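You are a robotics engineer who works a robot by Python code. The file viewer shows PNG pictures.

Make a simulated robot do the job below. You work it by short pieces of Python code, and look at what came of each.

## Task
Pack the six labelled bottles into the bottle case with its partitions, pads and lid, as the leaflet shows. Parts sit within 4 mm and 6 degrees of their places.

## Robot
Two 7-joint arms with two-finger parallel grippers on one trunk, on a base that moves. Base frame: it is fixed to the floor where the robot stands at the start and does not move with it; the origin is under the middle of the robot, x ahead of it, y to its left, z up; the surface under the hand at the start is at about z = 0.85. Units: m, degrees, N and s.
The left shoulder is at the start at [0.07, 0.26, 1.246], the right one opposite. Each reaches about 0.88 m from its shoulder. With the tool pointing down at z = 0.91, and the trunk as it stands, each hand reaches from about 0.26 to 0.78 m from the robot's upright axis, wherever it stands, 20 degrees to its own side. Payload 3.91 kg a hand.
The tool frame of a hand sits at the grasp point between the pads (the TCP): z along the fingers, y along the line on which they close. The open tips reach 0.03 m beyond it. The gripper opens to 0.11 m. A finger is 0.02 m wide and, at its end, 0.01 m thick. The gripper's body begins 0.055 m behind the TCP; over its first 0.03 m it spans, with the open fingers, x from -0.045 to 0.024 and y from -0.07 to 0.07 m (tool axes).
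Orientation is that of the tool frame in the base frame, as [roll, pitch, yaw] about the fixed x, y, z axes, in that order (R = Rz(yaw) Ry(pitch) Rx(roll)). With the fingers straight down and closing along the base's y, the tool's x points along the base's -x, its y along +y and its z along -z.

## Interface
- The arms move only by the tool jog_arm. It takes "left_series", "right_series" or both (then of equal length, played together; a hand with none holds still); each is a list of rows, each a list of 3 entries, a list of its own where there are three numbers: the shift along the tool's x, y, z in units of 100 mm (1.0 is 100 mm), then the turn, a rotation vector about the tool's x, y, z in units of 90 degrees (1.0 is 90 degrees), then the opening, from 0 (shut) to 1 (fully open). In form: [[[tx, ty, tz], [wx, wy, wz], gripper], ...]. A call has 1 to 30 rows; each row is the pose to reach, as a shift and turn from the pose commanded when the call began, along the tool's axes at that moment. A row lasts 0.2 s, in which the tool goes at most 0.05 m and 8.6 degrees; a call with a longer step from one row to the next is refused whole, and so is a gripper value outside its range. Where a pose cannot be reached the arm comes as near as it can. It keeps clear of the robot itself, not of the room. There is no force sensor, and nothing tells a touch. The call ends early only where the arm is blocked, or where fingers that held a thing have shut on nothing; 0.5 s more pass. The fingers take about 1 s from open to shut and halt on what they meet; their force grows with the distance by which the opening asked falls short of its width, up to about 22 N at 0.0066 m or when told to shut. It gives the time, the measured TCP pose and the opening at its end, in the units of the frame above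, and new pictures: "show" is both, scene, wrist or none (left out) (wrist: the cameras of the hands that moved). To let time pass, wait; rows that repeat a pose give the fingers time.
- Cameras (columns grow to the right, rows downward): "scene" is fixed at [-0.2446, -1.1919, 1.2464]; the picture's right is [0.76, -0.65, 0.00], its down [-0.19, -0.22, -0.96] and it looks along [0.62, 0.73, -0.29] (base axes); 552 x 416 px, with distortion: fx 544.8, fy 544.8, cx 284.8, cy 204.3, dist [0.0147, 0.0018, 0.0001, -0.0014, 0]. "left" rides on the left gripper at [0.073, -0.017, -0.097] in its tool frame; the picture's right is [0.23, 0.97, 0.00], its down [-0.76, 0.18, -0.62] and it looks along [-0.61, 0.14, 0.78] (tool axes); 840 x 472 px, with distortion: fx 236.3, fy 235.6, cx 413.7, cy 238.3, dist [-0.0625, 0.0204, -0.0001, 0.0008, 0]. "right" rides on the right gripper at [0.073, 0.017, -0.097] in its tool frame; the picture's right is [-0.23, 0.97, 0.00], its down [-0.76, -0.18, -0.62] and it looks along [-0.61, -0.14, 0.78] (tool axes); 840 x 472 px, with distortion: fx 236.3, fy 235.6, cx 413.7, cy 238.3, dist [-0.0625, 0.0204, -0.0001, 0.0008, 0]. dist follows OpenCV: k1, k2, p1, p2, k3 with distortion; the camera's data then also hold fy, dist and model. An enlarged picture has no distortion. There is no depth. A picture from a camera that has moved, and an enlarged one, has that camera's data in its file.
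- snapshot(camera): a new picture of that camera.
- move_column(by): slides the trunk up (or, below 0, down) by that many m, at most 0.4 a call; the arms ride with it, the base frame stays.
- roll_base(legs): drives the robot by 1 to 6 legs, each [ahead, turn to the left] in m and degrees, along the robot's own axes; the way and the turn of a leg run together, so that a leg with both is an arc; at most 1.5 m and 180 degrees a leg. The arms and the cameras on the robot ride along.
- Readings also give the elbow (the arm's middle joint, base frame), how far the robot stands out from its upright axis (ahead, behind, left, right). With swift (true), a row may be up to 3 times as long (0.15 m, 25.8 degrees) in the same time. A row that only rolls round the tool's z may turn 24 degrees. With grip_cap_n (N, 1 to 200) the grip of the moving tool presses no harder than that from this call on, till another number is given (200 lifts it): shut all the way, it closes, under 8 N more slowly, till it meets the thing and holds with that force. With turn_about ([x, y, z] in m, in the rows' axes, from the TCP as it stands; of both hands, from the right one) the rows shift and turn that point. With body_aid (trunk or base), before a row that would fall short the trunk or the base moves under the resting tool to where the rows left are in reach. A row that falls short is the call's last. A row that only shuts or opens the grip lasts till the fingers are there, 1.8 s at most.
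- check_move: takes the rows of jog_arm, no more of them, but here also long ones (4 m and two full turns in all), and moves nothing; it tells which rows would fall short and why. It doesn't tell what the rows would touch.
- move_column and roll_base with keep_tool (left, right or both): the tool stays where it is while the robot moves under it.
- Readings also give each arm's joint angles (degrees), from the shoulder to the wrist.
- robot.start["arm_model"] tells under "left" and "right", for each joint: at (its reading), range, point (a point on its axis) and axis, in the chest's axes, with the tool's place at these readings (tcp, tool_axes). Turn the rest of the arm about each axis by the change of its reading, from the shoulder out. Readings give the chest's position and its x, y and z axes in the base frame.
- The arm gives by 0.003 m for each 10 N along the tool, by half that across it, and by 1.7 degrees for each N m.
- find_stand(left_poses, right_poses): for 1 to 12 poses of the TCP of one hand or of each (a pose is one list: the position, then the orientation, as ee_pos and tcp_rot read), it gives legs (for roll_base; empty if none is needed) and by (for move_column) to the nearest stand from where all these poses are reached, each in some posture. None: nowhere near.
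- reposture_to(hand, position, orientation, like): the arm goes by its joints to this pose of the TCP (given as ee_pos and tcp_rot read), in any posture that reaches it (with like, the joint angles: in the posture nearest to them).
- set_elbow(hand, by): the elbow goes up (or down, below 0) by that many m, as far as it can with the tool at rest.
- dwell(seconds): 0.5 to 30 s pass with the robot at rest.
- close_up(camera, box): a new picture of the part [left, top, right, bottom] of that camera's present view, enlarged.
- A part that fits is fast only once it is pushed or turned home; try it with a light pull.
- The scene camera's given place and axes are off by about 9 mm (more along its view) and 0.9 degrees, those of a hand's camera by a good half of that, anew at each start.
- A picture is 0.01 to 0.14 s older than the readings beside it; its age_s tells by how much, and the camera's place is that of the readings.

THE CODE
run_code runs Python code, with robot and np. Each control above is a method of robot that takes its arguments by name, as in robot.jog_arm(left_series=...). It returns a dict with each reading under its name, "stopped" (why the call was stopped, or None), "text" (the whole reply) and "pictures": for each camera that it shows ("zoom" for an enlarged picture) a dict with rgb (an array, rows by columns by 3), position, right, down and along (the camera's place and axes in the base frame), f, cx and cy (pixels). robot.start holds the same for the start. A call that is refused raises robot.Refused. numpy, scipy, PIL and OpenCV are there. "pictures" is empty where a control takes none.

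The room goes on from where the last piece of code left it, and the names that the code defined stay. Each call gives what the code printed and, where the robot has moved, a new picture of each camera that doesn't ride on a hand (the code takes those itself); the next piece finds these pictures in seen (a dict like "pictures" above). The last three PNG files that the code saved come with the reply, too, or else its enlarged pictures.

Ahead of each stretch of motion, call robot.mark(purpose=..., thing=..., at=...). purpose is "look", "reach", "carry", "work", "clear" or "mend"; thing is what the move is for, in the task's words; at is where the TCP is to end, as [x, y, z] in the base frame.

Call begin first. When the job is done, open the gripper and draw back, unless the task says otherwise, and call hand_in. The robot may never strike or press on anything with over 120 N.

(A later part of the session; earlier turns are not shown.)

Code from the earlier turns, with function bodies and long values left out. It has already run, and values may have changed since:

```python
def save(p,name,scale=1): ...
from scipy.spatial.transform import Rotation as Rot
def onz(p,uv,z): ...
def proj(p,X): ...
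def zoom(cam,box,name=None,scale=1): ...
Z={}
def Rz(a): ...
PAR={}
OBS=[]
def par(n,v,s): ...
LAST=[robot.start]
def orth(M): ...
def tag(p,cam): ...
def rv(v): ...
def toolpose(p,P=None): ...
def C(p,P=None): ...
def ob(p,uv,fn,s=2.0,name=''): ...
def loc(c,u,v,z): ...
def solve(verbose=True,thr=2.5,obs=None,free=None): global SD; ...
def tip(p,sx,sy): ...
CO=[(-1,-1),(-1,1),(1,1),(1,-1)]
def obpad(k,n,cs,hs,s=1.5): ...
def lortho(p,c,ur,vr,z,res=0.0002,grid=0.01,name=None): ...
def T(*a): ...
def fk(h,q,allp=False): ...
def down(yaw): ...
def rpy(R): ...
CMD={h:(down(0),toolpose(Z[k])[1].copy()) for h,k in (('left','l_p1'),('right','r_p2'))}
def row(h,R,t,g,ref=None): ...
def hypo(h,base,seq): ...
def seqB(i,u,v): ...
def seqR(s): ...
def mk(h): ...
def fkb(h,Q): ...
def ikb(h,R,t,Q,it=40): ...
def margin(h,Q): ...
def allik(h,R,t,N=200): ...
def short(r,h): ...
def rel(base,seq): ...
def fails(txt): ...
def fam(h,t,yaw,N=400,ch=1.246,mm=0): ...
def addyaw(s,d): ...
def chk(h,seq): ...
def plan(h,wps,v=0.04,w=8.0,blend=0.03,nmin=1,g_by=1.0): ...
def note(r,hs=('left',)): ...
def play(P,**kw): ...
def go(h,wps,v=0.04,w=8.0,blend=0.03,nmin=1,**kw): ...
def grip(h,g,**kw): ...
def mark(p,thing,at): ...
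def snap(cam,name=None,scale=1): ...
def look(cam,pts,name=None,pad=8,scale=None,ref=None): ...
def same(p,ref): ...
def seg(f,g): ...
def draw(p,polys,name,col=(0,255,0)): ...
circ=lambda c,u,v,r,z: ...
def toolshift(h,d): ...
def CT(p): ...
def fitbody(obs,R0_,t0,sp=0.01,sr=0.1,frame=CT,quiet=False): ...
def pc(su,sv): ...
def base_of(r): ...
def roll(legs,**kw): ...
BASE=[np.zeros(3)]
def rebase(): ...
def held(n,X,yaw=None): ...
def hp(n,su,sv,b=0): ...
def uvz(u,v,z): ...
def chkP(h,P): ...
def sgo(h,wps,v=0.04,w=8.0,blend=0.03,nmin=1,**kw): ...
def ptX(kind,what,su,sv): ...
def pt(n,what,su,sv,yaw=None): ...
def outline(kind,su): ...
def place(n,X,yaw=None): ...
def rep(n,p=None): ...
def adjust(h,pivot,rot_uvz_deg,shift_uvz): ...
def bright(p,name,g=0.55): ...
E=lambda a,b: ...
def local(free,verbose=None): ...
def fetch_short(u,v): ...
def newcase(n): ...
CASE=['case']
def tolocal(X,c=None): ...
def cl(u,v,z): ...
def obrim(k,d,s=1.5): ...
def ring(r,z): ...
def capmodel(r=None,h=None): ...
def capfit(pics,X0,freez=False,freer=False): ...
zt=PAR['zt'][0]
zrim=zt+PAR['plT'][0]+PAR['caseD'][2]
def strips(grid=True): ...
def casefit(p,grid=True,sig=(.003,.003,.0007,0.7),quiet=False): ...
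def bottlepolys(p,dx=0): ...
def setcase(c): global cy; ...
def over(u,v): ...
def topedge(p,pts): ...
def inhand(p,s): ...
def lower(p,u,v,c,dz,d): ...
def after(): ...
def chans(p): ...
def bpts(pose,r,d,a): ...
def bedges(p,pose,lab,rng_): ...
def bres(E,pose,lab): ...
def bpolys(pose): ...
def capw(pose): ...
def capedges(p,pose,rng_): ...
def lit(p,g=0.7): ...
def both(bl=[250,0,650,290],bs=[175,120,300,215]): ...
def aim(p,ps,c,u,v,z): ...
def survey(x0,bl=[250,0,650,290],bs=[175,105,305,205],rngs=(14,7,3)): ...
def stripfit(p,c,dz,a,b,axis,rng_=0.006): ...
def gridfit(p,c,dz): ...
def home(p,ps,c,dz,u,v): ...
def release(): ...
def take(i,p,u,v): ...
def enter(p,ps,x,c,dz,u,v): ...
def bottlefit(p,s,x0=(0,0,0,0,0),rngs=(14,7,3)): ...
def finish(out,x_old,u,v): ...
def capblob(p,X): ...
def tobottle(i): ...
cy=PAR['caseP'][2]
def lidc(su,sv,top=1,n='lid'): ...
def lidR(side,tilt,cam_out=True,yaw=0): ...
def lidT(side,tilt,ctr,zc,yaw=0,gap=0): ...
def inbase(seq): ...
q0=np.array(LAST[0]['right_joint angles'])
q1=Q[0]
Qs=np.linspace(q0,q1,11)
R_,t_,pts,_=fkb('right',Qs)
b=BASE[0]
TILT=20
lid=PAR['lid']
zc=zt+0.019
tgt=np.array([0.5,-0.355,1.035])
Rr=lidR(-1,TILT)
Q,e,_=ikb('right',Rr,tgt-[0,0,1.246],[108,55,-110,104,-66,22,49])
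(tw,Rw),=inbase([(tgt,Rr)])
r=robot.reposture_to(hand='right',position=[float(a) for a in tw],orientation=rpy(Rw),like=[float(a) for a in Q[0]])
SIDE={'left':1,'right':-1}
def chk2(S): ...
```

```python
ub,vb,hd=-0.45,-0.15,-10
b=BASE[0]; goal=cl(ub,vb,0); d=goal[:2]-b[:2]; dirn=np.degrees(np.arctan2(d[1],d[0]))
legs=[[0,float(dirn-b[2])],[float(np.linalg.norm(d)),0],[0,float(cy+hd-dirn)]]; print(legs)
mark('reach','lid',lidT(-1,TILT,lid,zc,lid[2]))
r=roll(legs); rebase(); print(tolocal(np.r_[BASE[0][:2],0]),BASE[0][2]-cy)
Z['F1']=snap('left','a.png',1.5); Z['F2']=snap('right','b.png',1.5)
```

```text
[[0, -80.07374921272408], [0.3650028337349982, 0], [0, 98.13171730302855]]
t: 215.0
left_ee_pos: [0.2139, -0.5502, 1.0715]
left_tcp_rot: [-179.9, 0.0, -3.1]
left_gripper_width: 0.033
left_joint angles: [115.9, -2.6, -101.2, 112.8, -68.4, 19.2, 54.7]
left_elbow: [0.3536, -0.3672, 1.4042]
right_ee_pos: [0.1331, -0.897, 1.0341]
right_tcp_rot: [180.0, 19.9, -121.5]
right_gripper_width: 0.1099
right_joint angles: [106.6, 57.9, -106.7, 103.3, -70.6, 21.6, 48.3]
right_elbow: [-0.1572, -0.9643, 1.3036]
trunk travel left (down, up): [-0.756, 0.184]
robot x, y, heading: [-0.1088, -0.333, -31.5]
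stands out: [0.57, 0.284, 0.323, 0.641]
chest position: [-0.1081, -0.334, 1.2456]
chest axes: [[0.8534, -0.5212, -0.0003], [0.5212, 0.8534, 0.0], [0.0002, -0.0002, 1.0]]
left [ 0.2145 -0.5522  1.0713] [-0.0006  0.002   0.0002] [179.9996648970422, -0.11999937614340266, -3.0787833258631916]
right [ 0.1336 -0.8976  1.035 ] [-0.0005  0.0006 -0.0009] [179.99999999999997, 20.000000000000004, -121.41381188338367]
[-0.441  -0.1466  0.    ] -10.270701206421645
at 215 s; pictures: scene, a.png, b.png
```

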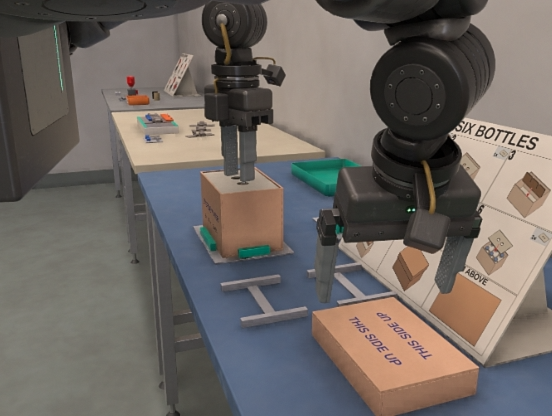

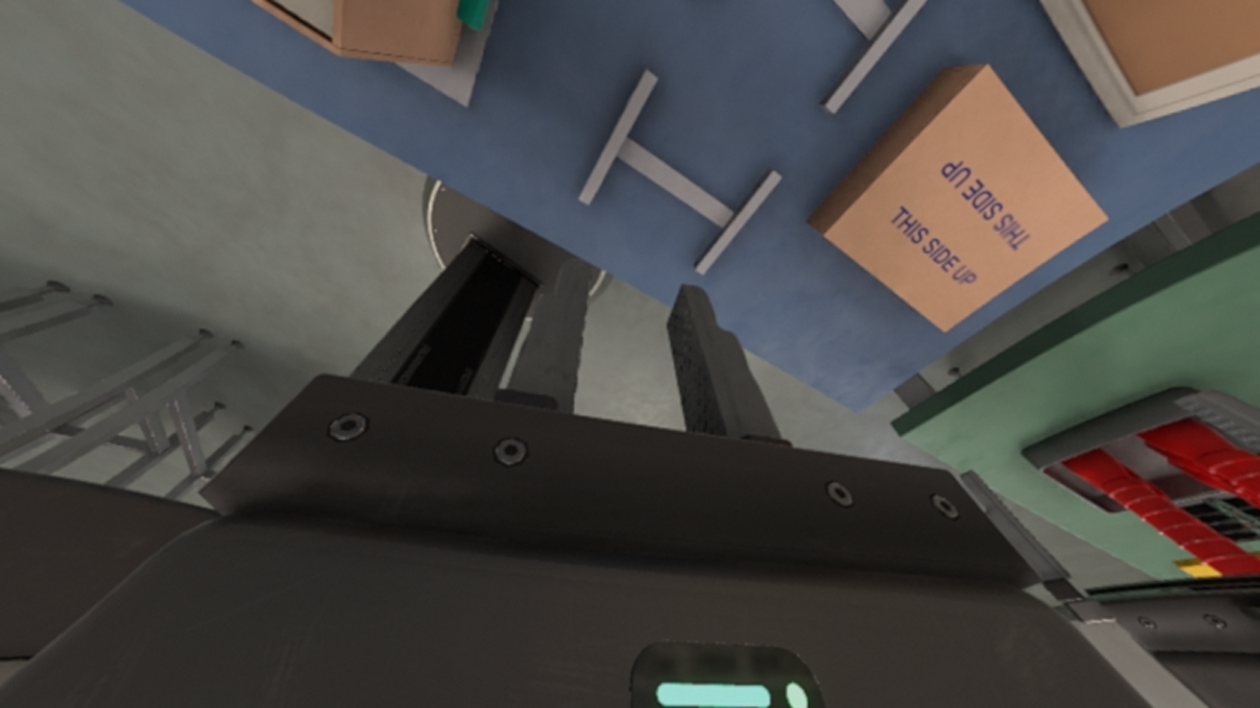

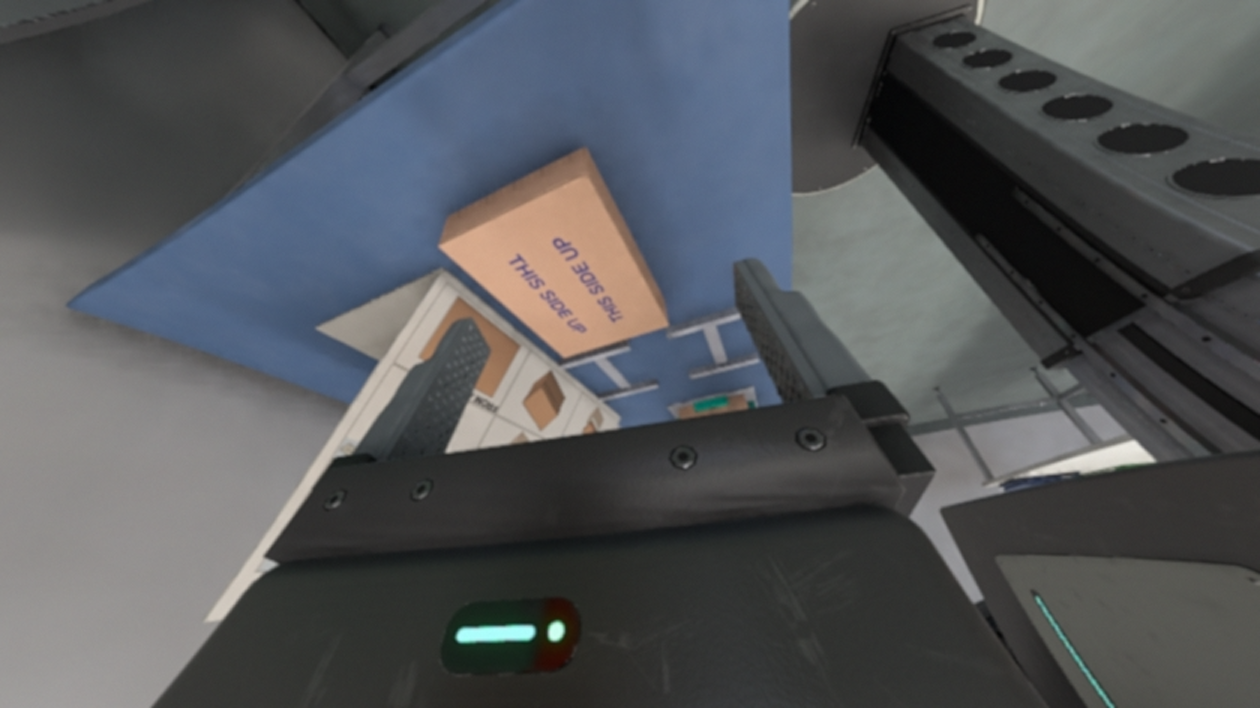

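```python
print(tolocal(onz(C(Z['F1']),[(988,65),(1108,218),(946,333),(823,234)],zt+.035),PAR['lid']))
print(tolocal(onz(C(Z['F2']),[(438,247),(595,171),(669,326),(564,359)],zt+.035),PAR['lid']))
def go2(W,v=0.04,w=8,blend=0.03,check=True,**kw):
    n=max(len(plan(h,W[h],v,w,blend)) for h in W); P={h:plan(h,W[h],v,w,blend,nmin=n) for h in W}
    if check:
        idx=np.unique(np.linspace(0,n-1,min(n,30)).round().astype(int)); txt=chk2({h:[(P[h][i][1],P[h][i][0]) for i in idx] for h in P})
        if 'every row' not in txt: raise RuntimeError(txt)
    return play(P,**kw)
GO=0.07/0.11
mark('reach','lid',lidT(-1,TILT,lid,zc,lid[2]))
go2({h:[(lidT(sd,TILT,lid,zc+0.075,lid[2],0.012),lidR(sd,TILT,True,lid[2]),GO),(lidT(sd,TILT,lid,zc,lid[2],0.008),)] for h,sd in SIDE.items()},v=0.028)
LP=lambda z0=zt,c_=None:[loc(lid if c_ is None else c_,a*.064,b*.093,z0+z) for a,b in CO for z in (0,.035)]
Z['G1']=look('left',LP(),'a.png',pad=15); Z['G2']=look('right',LP(),'b.png',pad=15); Z['G3']=tag(zoom('scene',[295,275,495,416],'c.png',2),'scene')
```

```text
[[ 0.0634  0.091   0.8846]
 [ 0.0635 -0.0903  0.8846]
 [-0.0627 -0.094   0.8846]
 [-0.0623  0.0931  0.8846]]
[[ 0.064  -0.0915  0.8846]
 [-0.0683 -0.0915  0.8846]
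 [-0.0621  0.0913  0.8846]
 [ 0.0648  0.0928  0.8846]]
t=218.3 left [0.2816, -0.7043, 0.8923] err mm [-0.1  4.4 -1. ] deg [ 0.3  0.1 -0.3] w 0.0686 q [  86   -6 -106   73  -54    0   90] chest z 1.2451 
t=218.3 right [0.1958, -0.9323, 0.8925] err mm [-1.2  0.4 -0.8] deg [-0.1  0.  -0.3] w 0.07 q [  90   43 -112   74  -60   24   24] chest z 1.2451
at 218 s; pictures: scene, a.png, b.png, c.png
```

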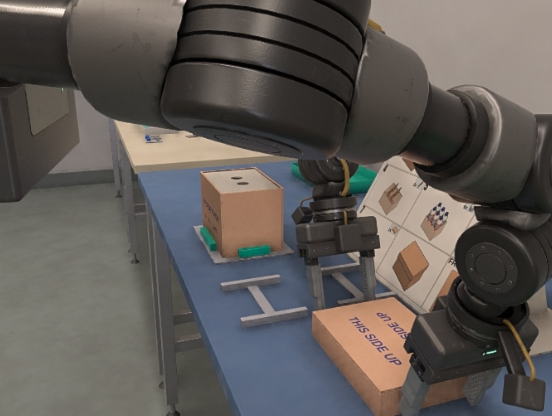

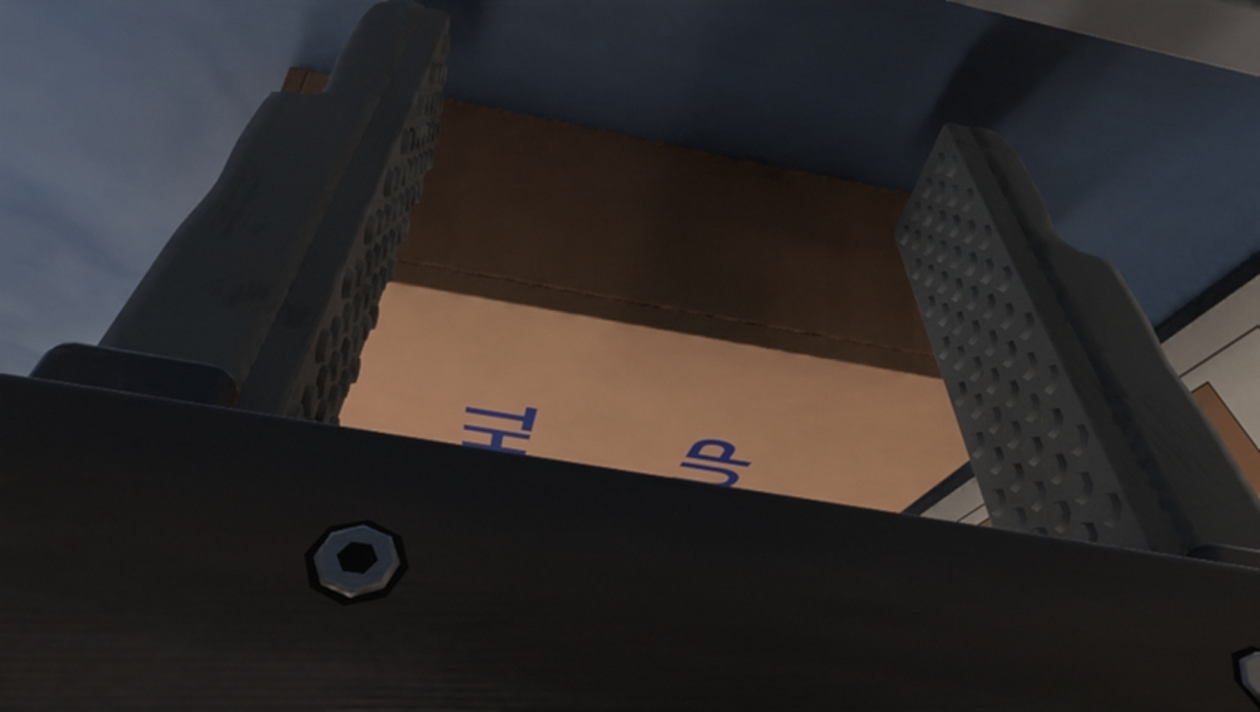

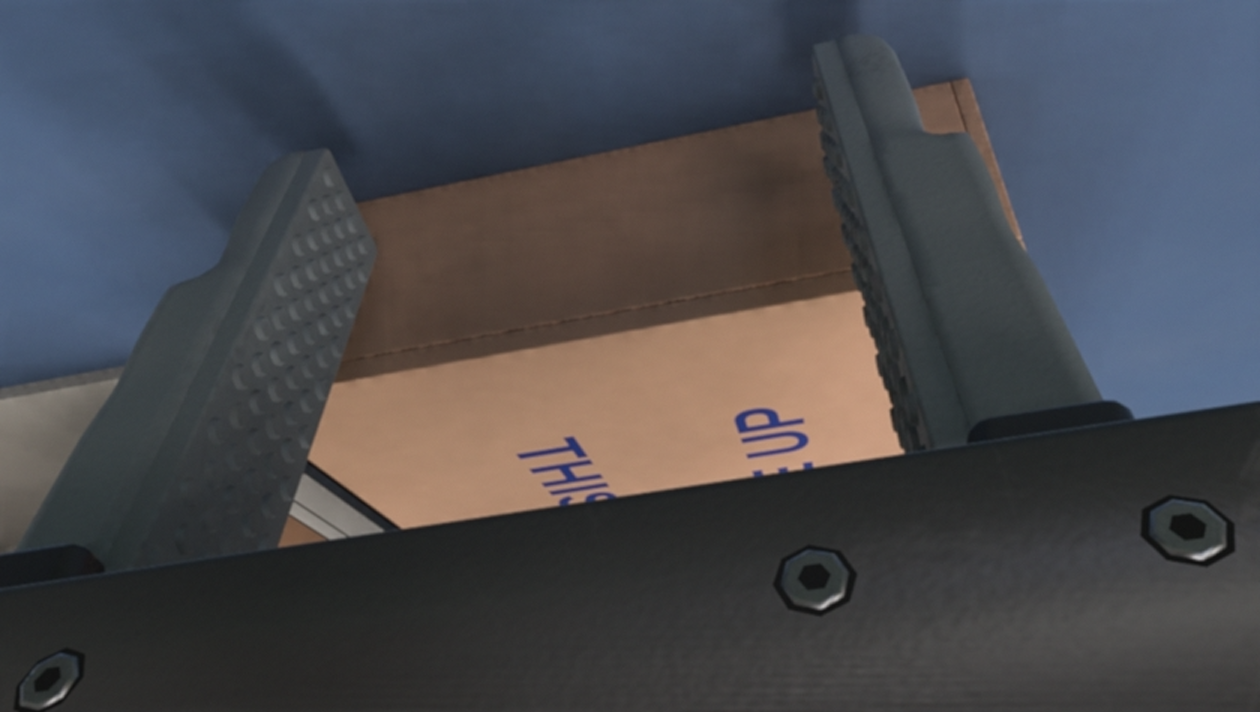

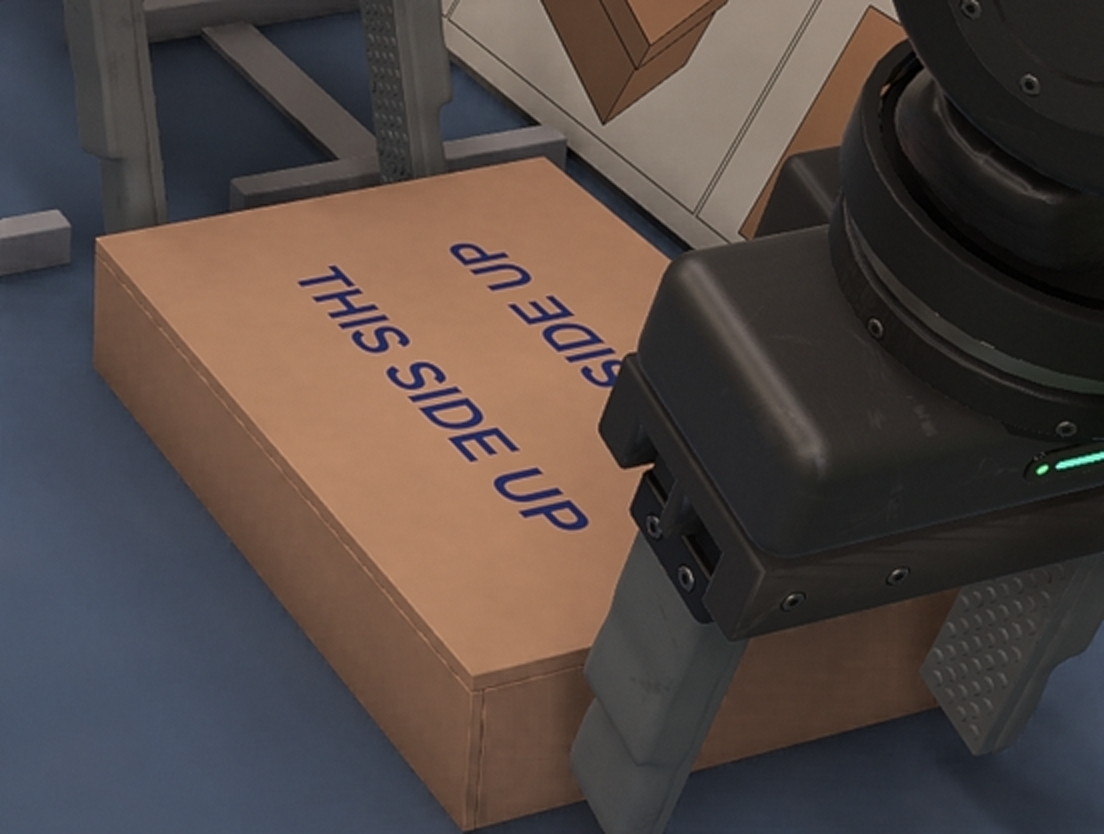

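```python
n0=len(OBS)
ob('G1',(290,68),lidc(-1,1,0),2); ob('G1',[(448,98),(910,193)],seg(lidc(-1,1,0),lidc(1,1,0)),1.5); ob('G1',[(390,282),(940,378)],seg(lidc(-1,1),lidc(1,1)),1.5); ob('G1',[(901,512),(968,463)],seg(lidc(1,-1),lidc(1,1)),1.5)
ob('G2',(968,79),lidc(-1,-1,0),2); ob('G2',[(360,203),(815,110)],seg(lidc(-1,-1,0),lidc(1,-1,0)),1.5); ob('G2',[(334,383),(858,290)],seg(lidc(-1,-1),lidc(1,-1)),1.5); ob('G2',[(310,461),(402,528)],seg(lidc(1,-1),lidc(1,1)),1.5)
ob('G3',(976,755),tip(Z['G2'],1,-1),2.5,'tip'); ob('G3',(919,672),tip(Z['G2'],-1,-1),2.5,'tip')
ob('G2',(329,148),tip(Z['G2'],1,-1),3,'tip'); ob('G2',(378,252),tip(Z['G2'],-1,-1),3,'tip'); ob('G2',(812,45),tip(Z['G2'],1,1),3,'tip')
solve(verbose=['m_right','lid','lidD',Z['G1']['stop'],Z['G2']['stop']],free=['m_right','lid','lidD',Z['G1']['stop'],Z['G2']['stop'],Z['r_p2']['stop'],Z['g2']['stop']])
lid=PAR['lid']
def tips(p,c_):
    R,t=toolpose(p); return tolocal(np.array([t+R@[-0.01,s*(p['w']/2+.004),0.03] for s in (1,-1)]),c_)
for k in ('G1','G2'):
    R,t=toolpose(Z[k]); h=Z[k]['cam']; print(h,tips(Z[k],lid),'vs cmd',tolocal(t,lid)-tolocal(CMD[h][1],lid),np.degrees(Rz(cy).T@Rot.from_matrix(R@CMD[h][0].T).as_rotvec()))
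```

```text
rms 0.5744176900922194
  off l_rack:s1top [653. 441.] [-5.668  -1.5939]
m_right [ 0.0086 -0.0011 -0.0045 -0.0043 -0.0045 -0.0016] +- [0.0002 0.0002 0.0003 0.0012 0.0009 0.0008]
lid [  0.2394  -0.8207 -20.74  ] +- [0.0002 0.0002 0.0735]
lidD [0.1844 0.1262 0.0354] +- [0.0003 0.0003 0.0002]
n_left_105 [-0.0008 -0.0004 -0.0002 -0.      0.0002 -0.0002] +- [0.0003 0.0003 0.0002 0.001  0.001  0.001 ]
n_right_105 [-0.0004 -0.0003 -0.0003 -0.      0.0002  0.    ] +- [0.0003 0.0003 0.0002 0.001  0.001  0.001 ]
left [[ 0.0365  0.1025  0.8672]
 [-0.0401  0.1029  0.8673]] vs cmd [-0.0016  0.0026 -0.0013] [ 0.0686  0.0565 -0.3191]
right [[-0.0406 -0.1007  0.8678]
 [ 0.0374 -0.101   0.8678]] vs cmd [-0.0017 -0.0007 -0.0007] [-0.0813 -0.0177 -0.2351]
at 218 s; pictures: none, as the robot has not moved
```

```python
for k in ('G1','G2'):
    R,t=toolpose(Z[k]); h=Z[k]['cam']; CMD[h]=(rv(0.75*Rot.from_matrix(R@CMD[h][0].T).as_rotvec())@CMD[h][0],t.copy())
Lz=Rz(lid[2])
mark('reach','lid',CMD['right'][1]+Lz@[0.0016,0.0119,0.0005])
go2({'left':[(CMD['left'][1]+Lz@[0.0018,-0.0137,0.001],lidR(1,TILT,True,lid[2]))],'right':[(CMD['right'][1]+Lz@[0.0016,0.0119,0.0005],lidR(-1,TILT,True,lid[2]))]},v=0.004)
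mark('carry','lid',lidT(-1,TILT,PAR[CASE[0]],zrim-0.0135,cy))
go2({h:[(CMD[h][1]+[0,0,0.02],)] for h in SIDE},v=0.008)
BOXL=[225,120,620,300]; BOXR=[205,120,600,300]
def three(bs):
    a=tag(zoom('left',BOXL,None,1.5),'left'); b=tag(zoom('right',BOXR,None,1.5),'right'); s=tag(zoom('scene',bs,None,2),'scene')
    bright(a,'a.png',0.7); bright(b,'b.png',0.8); save(s,'c.png')
    print('hand spacing',np.linalg.norm(a['tt']-b['tt']),'cmd',np.linalg.norm(CMD['left'][1]-CMD['right'][1])); return a,b,s
Z['H1'],Z['H2'],Z['H3']=three([295,255,510,416])
```

```text
t=219.6 left [0.28, -0.7174, 0.8932] err mm [2.  1.8 0.2] deg [ 0.6 -0.1  0.2] w 0.0686 q [  86   -9 -106   69  -55    1   90] chest z 1.2456 
t=219.6 right [0.1995, -0.9241, 0.8942] err mm [-1.4 -1.9  1.1] deg [-0.6  0.2 -0.3] w 0.07 q [  90   42 -114   75  -59   24   26] chest z 1.2456 
t=220.8 left [0.2786, -0.7176, 0.9141] err mm [0.6 1.6 1.1] deg [ 0.7 -0.2  0.2] w 0.0683 q [  88   -8 -106   71  -55    3   92] chest z 1.2445 
t=220.8 right [0.1997, -0.9246, 0.914] err mm [-1.2 -2.4  0.9] deg [-0.6  0.3 -0.1] w 0.07 q [  93   43 -113   77  -61   24   27] chest z 1.2445 
hand spacing 0.22131423336061284 cmd 0.21718478198800464
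at 221 s; pictures: scene, a.png, b.png, c.png
```

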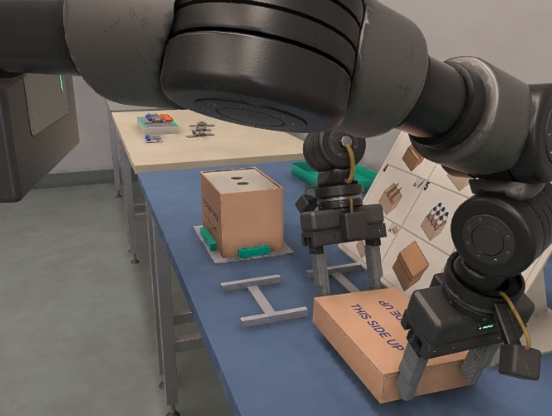

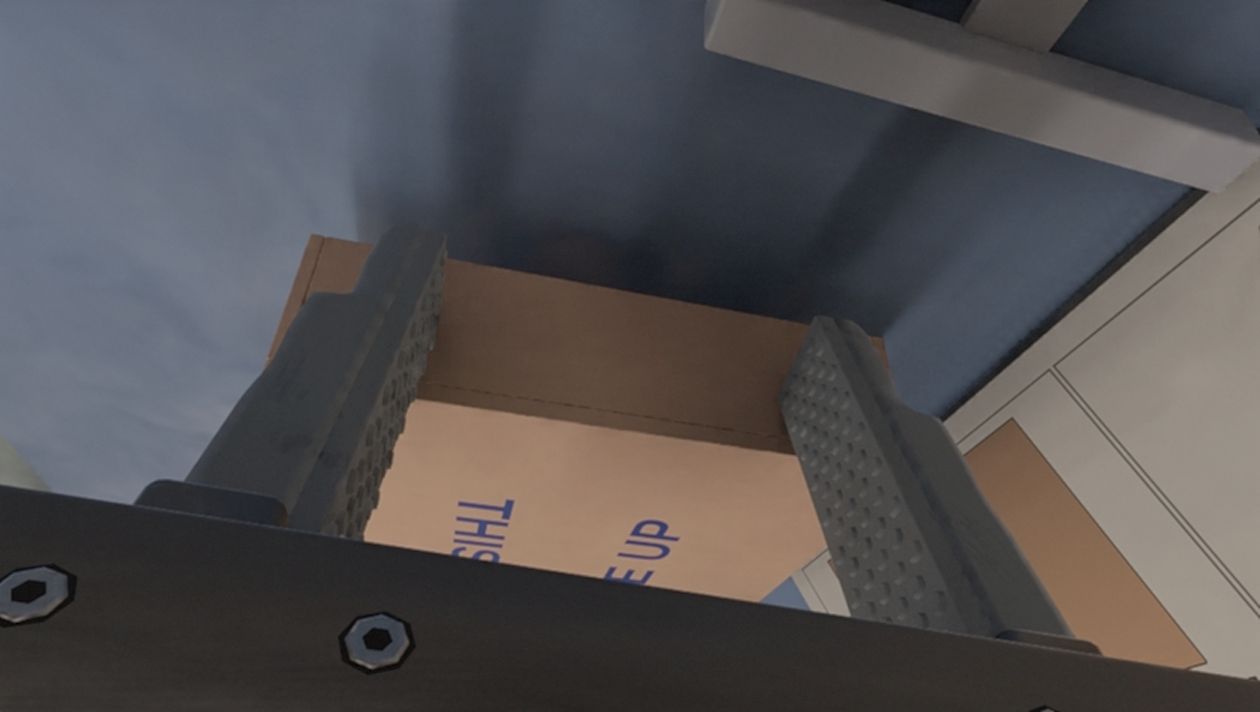

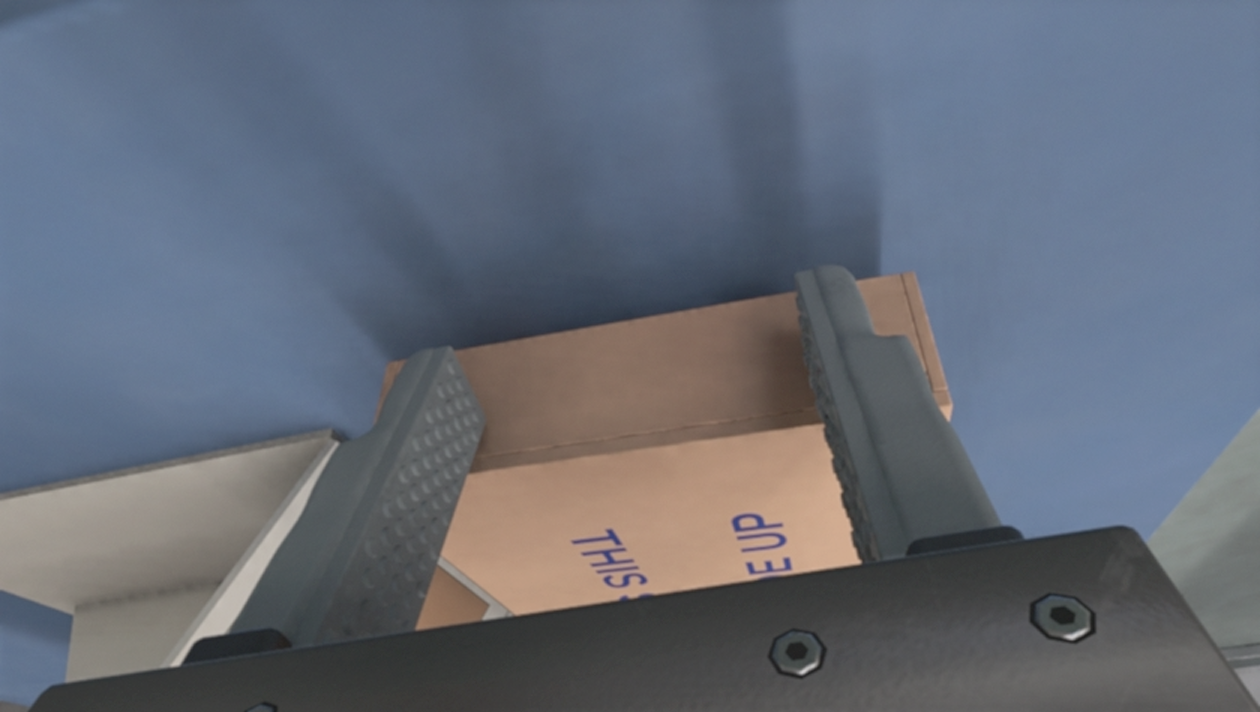

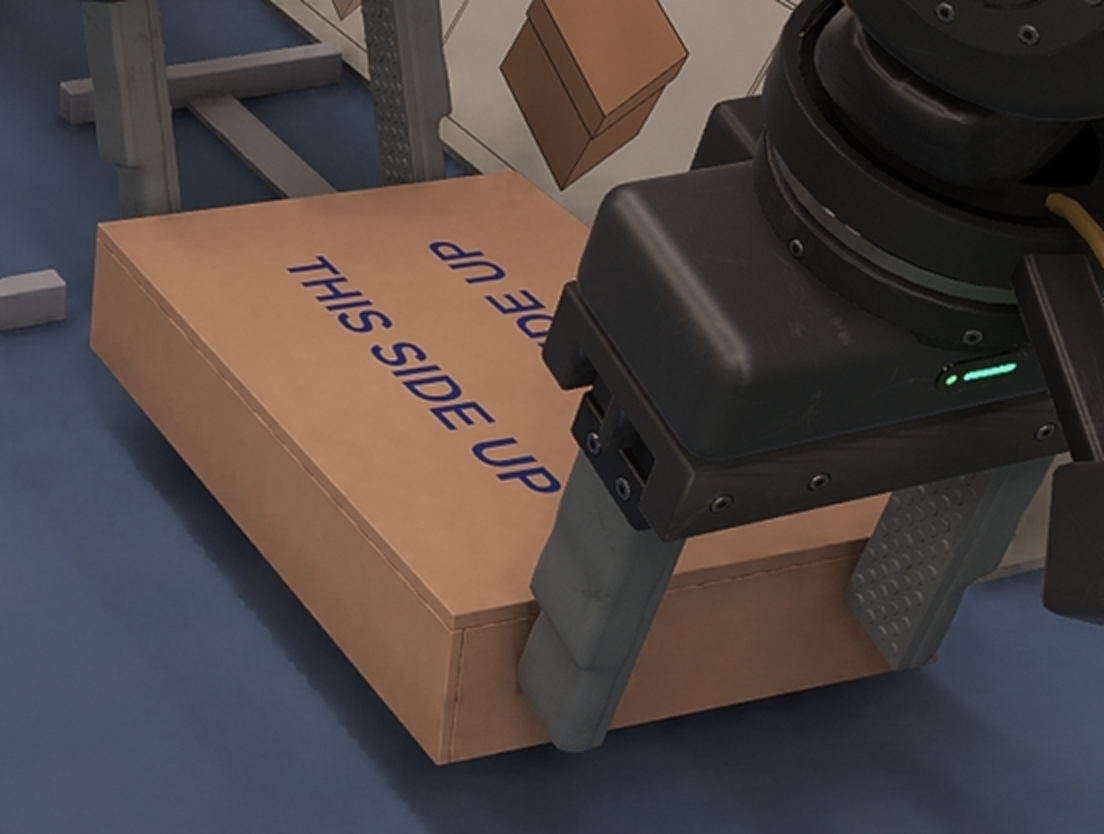

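```python
def lp(n,su,sv,top=1): return held(n,lambda P:[su*P['lidD'][1]/2,sv*P['lidD'][0]/2,top*P['lidD'][2]],CY0)
CY0=cy
def lidfit(n,guess,pts,lines,extra=[]):
    par(n,np.r_[guess,0,0,0],[.02]*3+[.2]*3); st=set()
    for k,d in pts.items():
        for c_,uv in d.items(): ob(k,uv,lp(n,*c_),1.5,'lid'+str(c_))
        if Z[k]['cam']!='scene': st.add(Z[k]['stop'])
    for k,a,b,uv in lines: ob(k,uv,seg(lp(n,*a),lp(n,*b)),1.5,'lidline')
    solve(verbose=extra,free=[n]+sorted(st)+extra,obs=OBS[n0:]); rep(n)
    Rl=rv(PAR[n][3:])@Rz(CY0)
    for k in pts:
        if Z[k]['cam']=='scene': continue
        R,t=toolpose(Z[k]); h=Z[k]['cam']
        X=(np.array([t+R@[-0.01,s*(Z[k]['w']/2+.004),0.03] for s in (1,-1)])-PAR[n][:3])@Rl
        print(h,'tips in lid mm',np.round(X*1000,1).tolist(),'vs cmd',np.round((tolocal(t)-tolocal(CMD[h][1]))*1000,1),np.round(np.degrees(Rz(cy).T@Rot.from_matrix(R@CMD[h][0].T).as_rotvec()),2))
n0=len(OBS)
lidfit('lidA',np.r_[lid[:2],zt+.017],{'H1':{(-1,1,0):(311,234),(1,1,0):(883,338)},'H2':{(-1,-1,0):(915,272),(1,-1,0):(387,362),(-1,-1):(952,403)},'H3':{(-1,1):(98,224),(1,1):(516,171),(-1,-1):(453,616),(-1,1,0):(90,345),(-1,-1,0):(439,766),(1,-1,0):(937,660)}},
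  [('H1',(-1,1),(1,1),[(415,398),(797,455)]),('H2',(-1,-1),(1,-1),[(468,474),(822,423)]),('H1',(1,-1),(1,1),[(760,600),(828,549)]),('H2',(1,-1),(1,1),[(442,557),(512,613)])])
print([round(float(lp('lidA',a,b,0)(PAR)[2]-zt),4) for a,b in CO])
```

```text
rms 0.6888587765729585
lidA uvz [ 0.0585 -0.4762  0.8678] rot about u,v,z [-0.0146  2.6322  0.3118]
left tips in lid mm [[37.5, 92.3, 22.3], [-38.7, 91.9, 18.8]] vs cmd [0.1 1.9 0.3] [ 0.63 -0.01  0.22]
right tips in lid mm [[-40.5, -91.4, 18.3], [37.4, -91.5, 21.8]] vs cmd [-0.8 -3.3 -0.2] [-0.68  0.09 -0.2 ]
[0.0212, 0.0211, 0.0153, 0.0154]
at 221 s; pictures: none, as the robot has not moved
```

```python
def both_move(pivot,rot,shift,start=None):
    out={}
    for h in SIDE:
        R,t=(start or CMD)[h]; dR=rv(uvz(*np.radians(rot))); out[h]=(dR@R,pivot+dR@(t-pivot)+uvz(*shift))
    return out
S1={}
for h,sd in SIDE.items():
    R,t=CMD[h]; piv=t+R@[-0.01,0,0.03]; dR=Rz(-0.75*sd); S1[h]=(dR@R,piv+dR@(t-piv)+uvz(0,-sd*0.0008,0))
play({h:[(S1[h][0],S1[h][1],GO)] for h in SIDE})
S2=both_move(PAR['lidA'][:3]+[0,0,.02],[0,-2.6,-0.3],[-0.015,0.04,0.06])
go2({h:[(S2[h][1],S2[h][0])] for h in SIDE},v=0.011)
Z['I1'],Z['I2'],Z['I3']=three([255,190,480,360])
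```

```text
t=221.3 left [0.2801, -0.7178, 0.9128] err mm [ 2.2  2.2 -0.2] deg [ 0.9 -0.1  0.7] w 0.0682 q [  88   -9 -106   70  -56    3   92] chest z 1.2446 
t=221.3 right [0.2015, -0.9244, 0.9148] err mm [ 0.1 -2.9  1.7] deg [-0.8  0.3 -0.2] w 0.07 q [  93   42 -114   76  -61   24   26] chest z 1.2446 
t=223.5 left [0.2798, -0.6764, 0.9728] err mm [ 1.9  0.7 -0.2] deg [ 0.9 -0.4  0.9] w 0.0682 q [  94   -1 -101   88  -61   -1  100] chest z 1.2445 
t=223.5 right [0.2005, -0.8817, 0.9748] err mm [ 0.2 -3.5  1.7] deg [-0.8  0.6 -1. ] w 0.07 q [  98   46 -108   92  -64   19   37] chest z 1.2445 
hand spacing 0.22027807811047603 cmd 0.2155814430640373
at 224 s; pictures: scene, a.png, b.png, c.png
```

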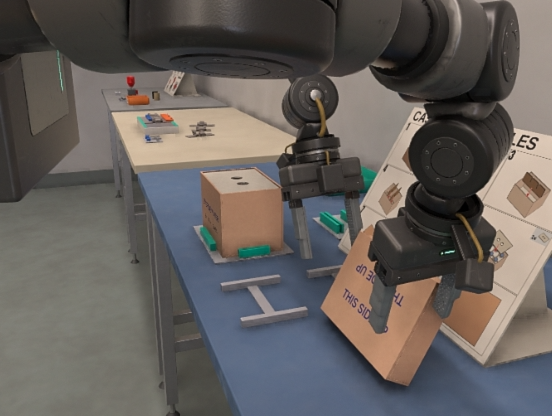

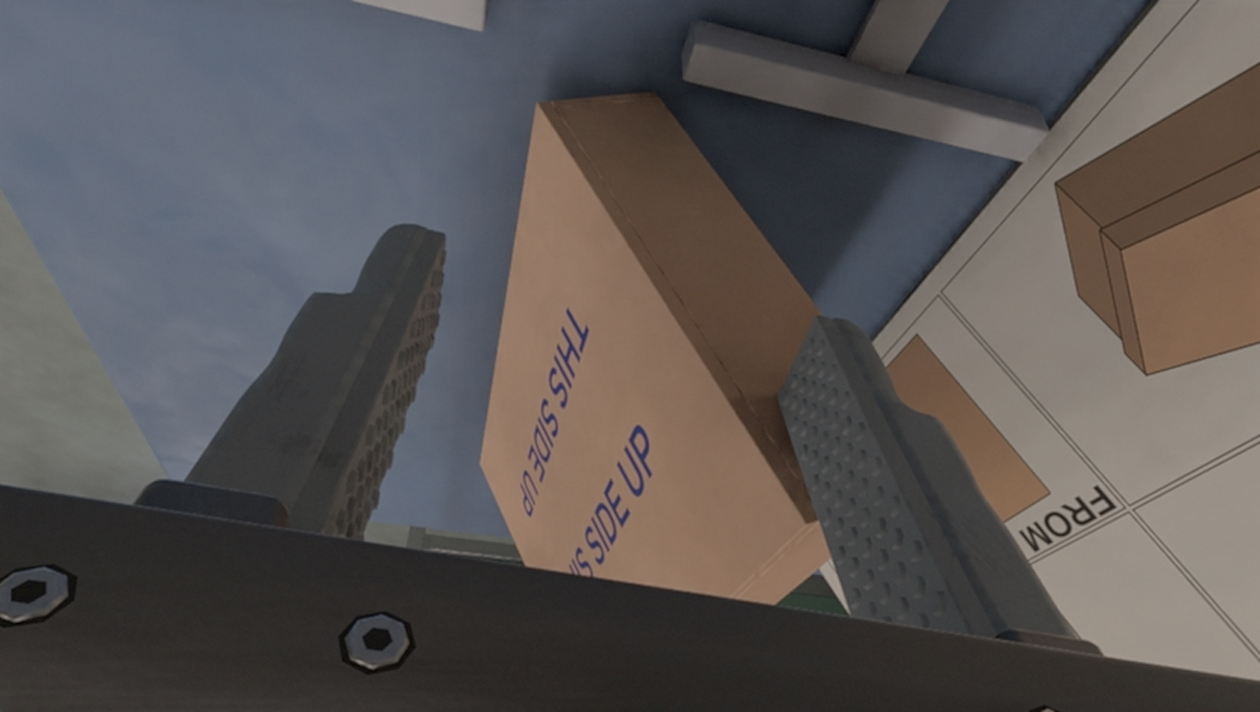

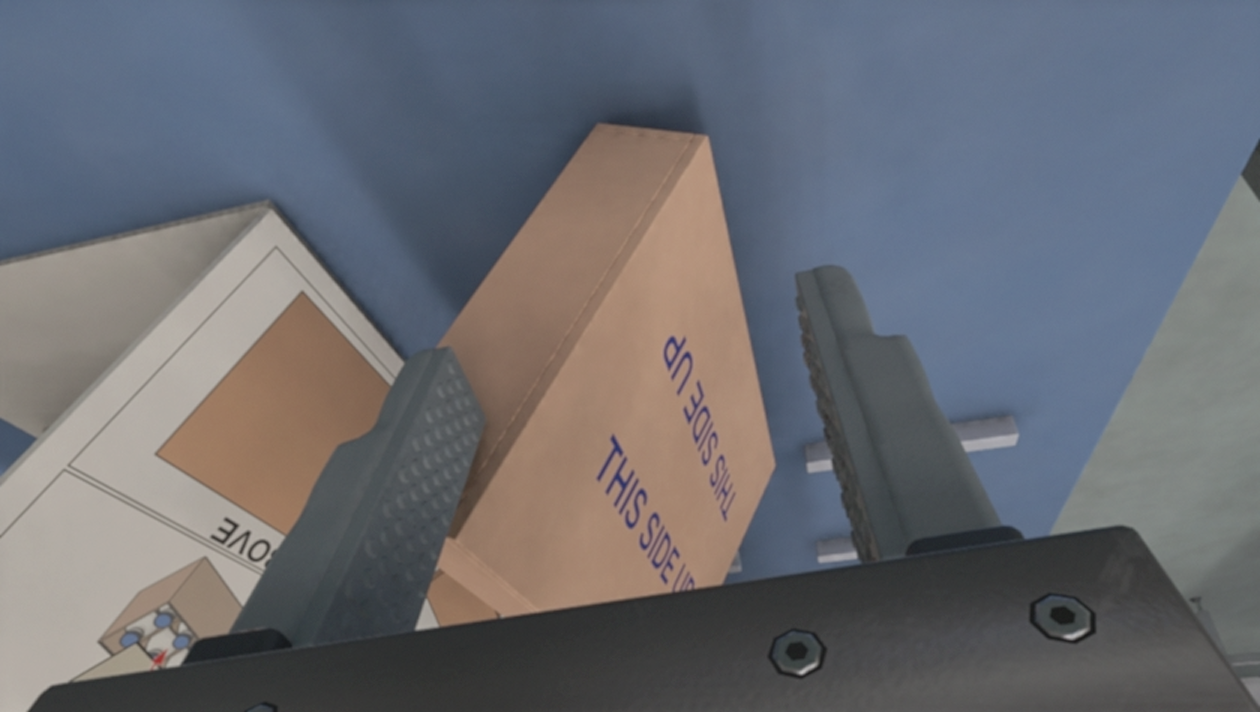

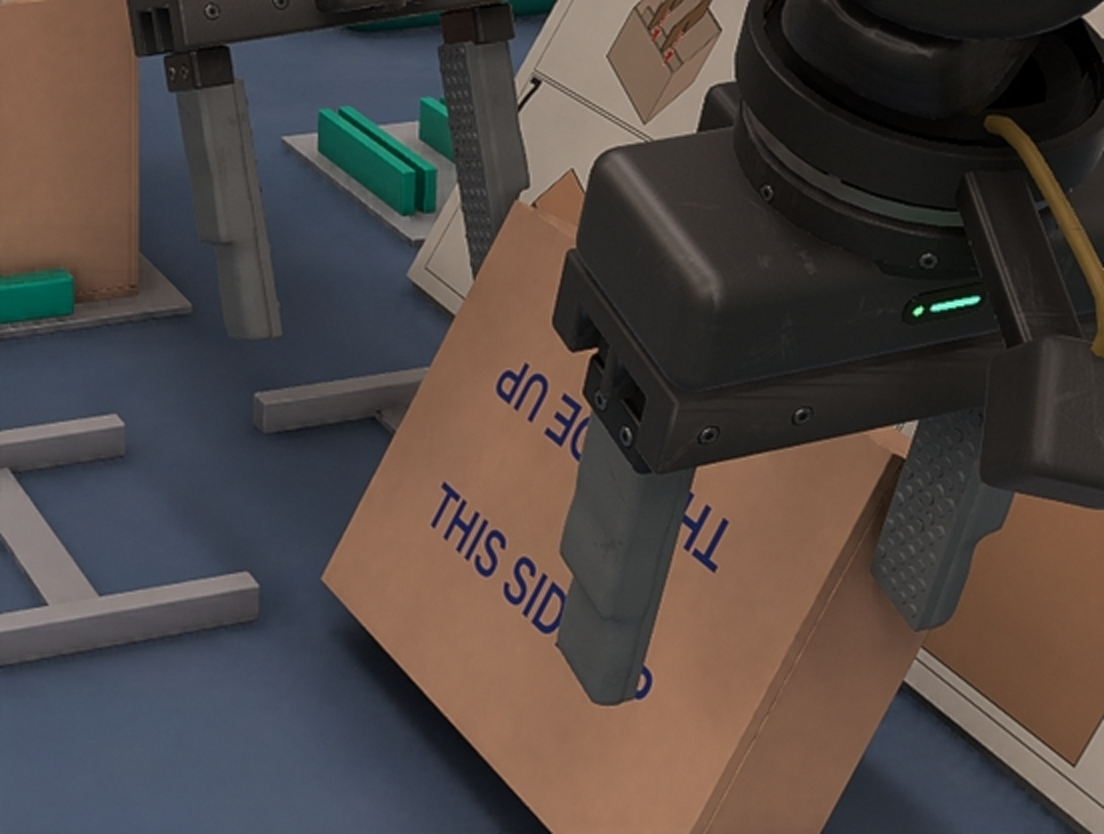

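```python
def lidfit(n,guess,pts,lines,extra=[],rot0=(0,0,0)):
    global n0; n0=len(OBS)
    par(n,np.r_[guess,uvz(*np.radians(rot0))],[.03]*3+[.3]*3); st=set()
    for k,d in pts.items():
        for c_,uv in d.items(): ob(k,uv,lp(n,*c_),1.5,'lid'+str(c_))
        if Z[k]['cam']!='scene': st.add(Z[k]['stop'])
    for k,a,b,uv in lines: ob(k,uv,seg(lp(n,*a),lp(n,*b)),1.5,'lidline')
    for f in [e for e in extra if callable(e)]: f()
    extra=[e for e in extra if not callable(e)]
    solve(verbose=extra,free=[n]+sorted(st)+extra,obs=OBS[n0:]); rep(n)
    Rl=rv(PAR[n][3:])@Rz(CY0)
    for k in pts:
        if Z[k]['cam']=='scene': continue
        R,t=toolpose(Z[k]); h=Z[k]['cam']
        X=(np.array([t+R@[-0.01,s*(Z[k]['w']/2+.004),0.03] for s in (1,-1)])-PAR[n][:3])@Rl
        print(h,'tips in lid mm',np.round(X*1000,1).tolist(),'vs cmd',np.round((tolocal(t)-tolocal(CMD[h][1]))*1000,1),np.round(np.degrees(Rz(cy).T@Rot.from_matrix(R@CMD[h][0].T).as_rotvec()),2))
lidfit('lidB',cl(0.075,-0.436,0.905),{'I1':{(-1,1):(537,103),(-1,1,0):(653,92),(-1,-1):(480,463)},'I2':{(-1,-1,0):(598,123),(-1,-1):(708,135),(-1,1):(776,465)},'I3':{(-1,1):(321,580),(1,1):(514,202),(1,-1):(893,453)}},[],rot0=(0,-55,0))
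print([np.round(tolocal(lp('lidB',a,b,0)(PAR))-[0,0,zt],4) for a,b in CO])
```

```text
rms 0.6499864659485358
lidB uvz [ 0.0854 -0.4365  0.9055] rot about u,v,z [ -0.2811 -61.9819   0.5857]
left tips in lid mm [[38.7, 91.8, 21.9], [-0.2, 92.0, 87.4]] vs cmd [ 1.7  2.1 -0.6] [ 0.86 -0.05  0.94]
right tips in lid mm [[-1.8, -90.8, 89.6], [37.7, -91.5, 22.4]] vs cmd [ 0.9 -3.9  0.4] [-0.87  0.18 -0.99]
[array([ 0.0563, -0.5294,  0.0011]), array([ 0.0552, -0.345 , -0.0006]), array([ 0.1145, -0.3437,  0.1108]), array([ 0.1156, -0.528 ,  0.1125])]
at 224 s; pictures: none, as the robot has not moved
```

```python
print('leaflet corner',tolocal(onz(C(Z['I2']),[(271,208)],zt+.005)))
Sx={}; piv={}
for h,sd in SIDE.items():
    R,t=CMD[h]; piv[h]=t+R@[-0.01,sd*0.0385,0.03]; dR=Rz(-2.5*sd); Sx[h]=(dR@R,piv[h]+dR@(t-piv[h]))
pm=(piv['left']+piv['right'])/2; pl=tolocal(pm); print(pl,pl[2]-zt)
act=tolocal(held('lidB',[0.0382,0,0.022],CY0)(PAR)); print(act)
eu=0.0558; Rr_=np.hypot(act[0]-eu,act[2]-zt); a0=np.degrees(np.arctan2(act[0]-eu,act[2]-zt)); print(Rr_,a0)
path=[(eu+Rr_*np.sin(np.radians(a)),act[1],zt+Rr_*np.cos(np.radians(a))+0.0003) for a in (a0,a0+3,a0+8,30,37,44,50,53)]
u_,v_,z_=path[-1]
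for f,g in ((0.04,0.1),(0.15,0.22),(0.32,0.36),(0.5,0.5),(0.68,0.64),(0.84,0.77),(0.95,0.89),(1,0.97),(1,1)):
    path.append((u_+(0.092-u_)*f,v_+(-0.468-v_)*f,z_+(zt+0.0223-z_)*g))
P={h:[] for h in SIDE}
for i,q in enumerate(path):
    S_=both_move(pm,[0,2.6*min(1,i/10),0],np.array(q)-act,Sx)
    for h in SIDE: P[h].append((S_[h][0],S_[h][1],GO))
txt=chk2({h:[(t,R) for R,t,g in P[h]] for h in P}); print(txt)
if 'every' in txt:
    mark('mend','lid',P['right'][-1][1]); play(P)
    Z['J1'],Z['J2'],Z['J3']=three([280,255,495,416])
```

```text
leaflet corner [[ 0.1641 -0.5279  0.8546]]
[ 0.0822 -0.4351  0.9501] 0.10049156671628567
[ 0.0839 -0.4361  0.9496]
0.10390655514243716 15.718637959683644
every row is in reach
t=227.2 left [0.2788, -0.7077, 0.8974] err mm [2.5 1.1 0.4] deg [ 0.6 -0.1  1. ] w 0.0681 q [  86   -7 -106   72  -55    2   88] chest z 1.2458 
t=227.2 right [0.1967, -0.9181, 0.898] err mm [-0.8 -5.   0.9] deg [-0.8  0.5 -0.8] w 0.0699 q [  91   42 -114   77  -60   23   25] chest z 1.2458 
hand spacing 0.22468852435056302 cmd 0.21897361608574045
at 227 s; pictures: scene, a.png, b.png, c.png
```

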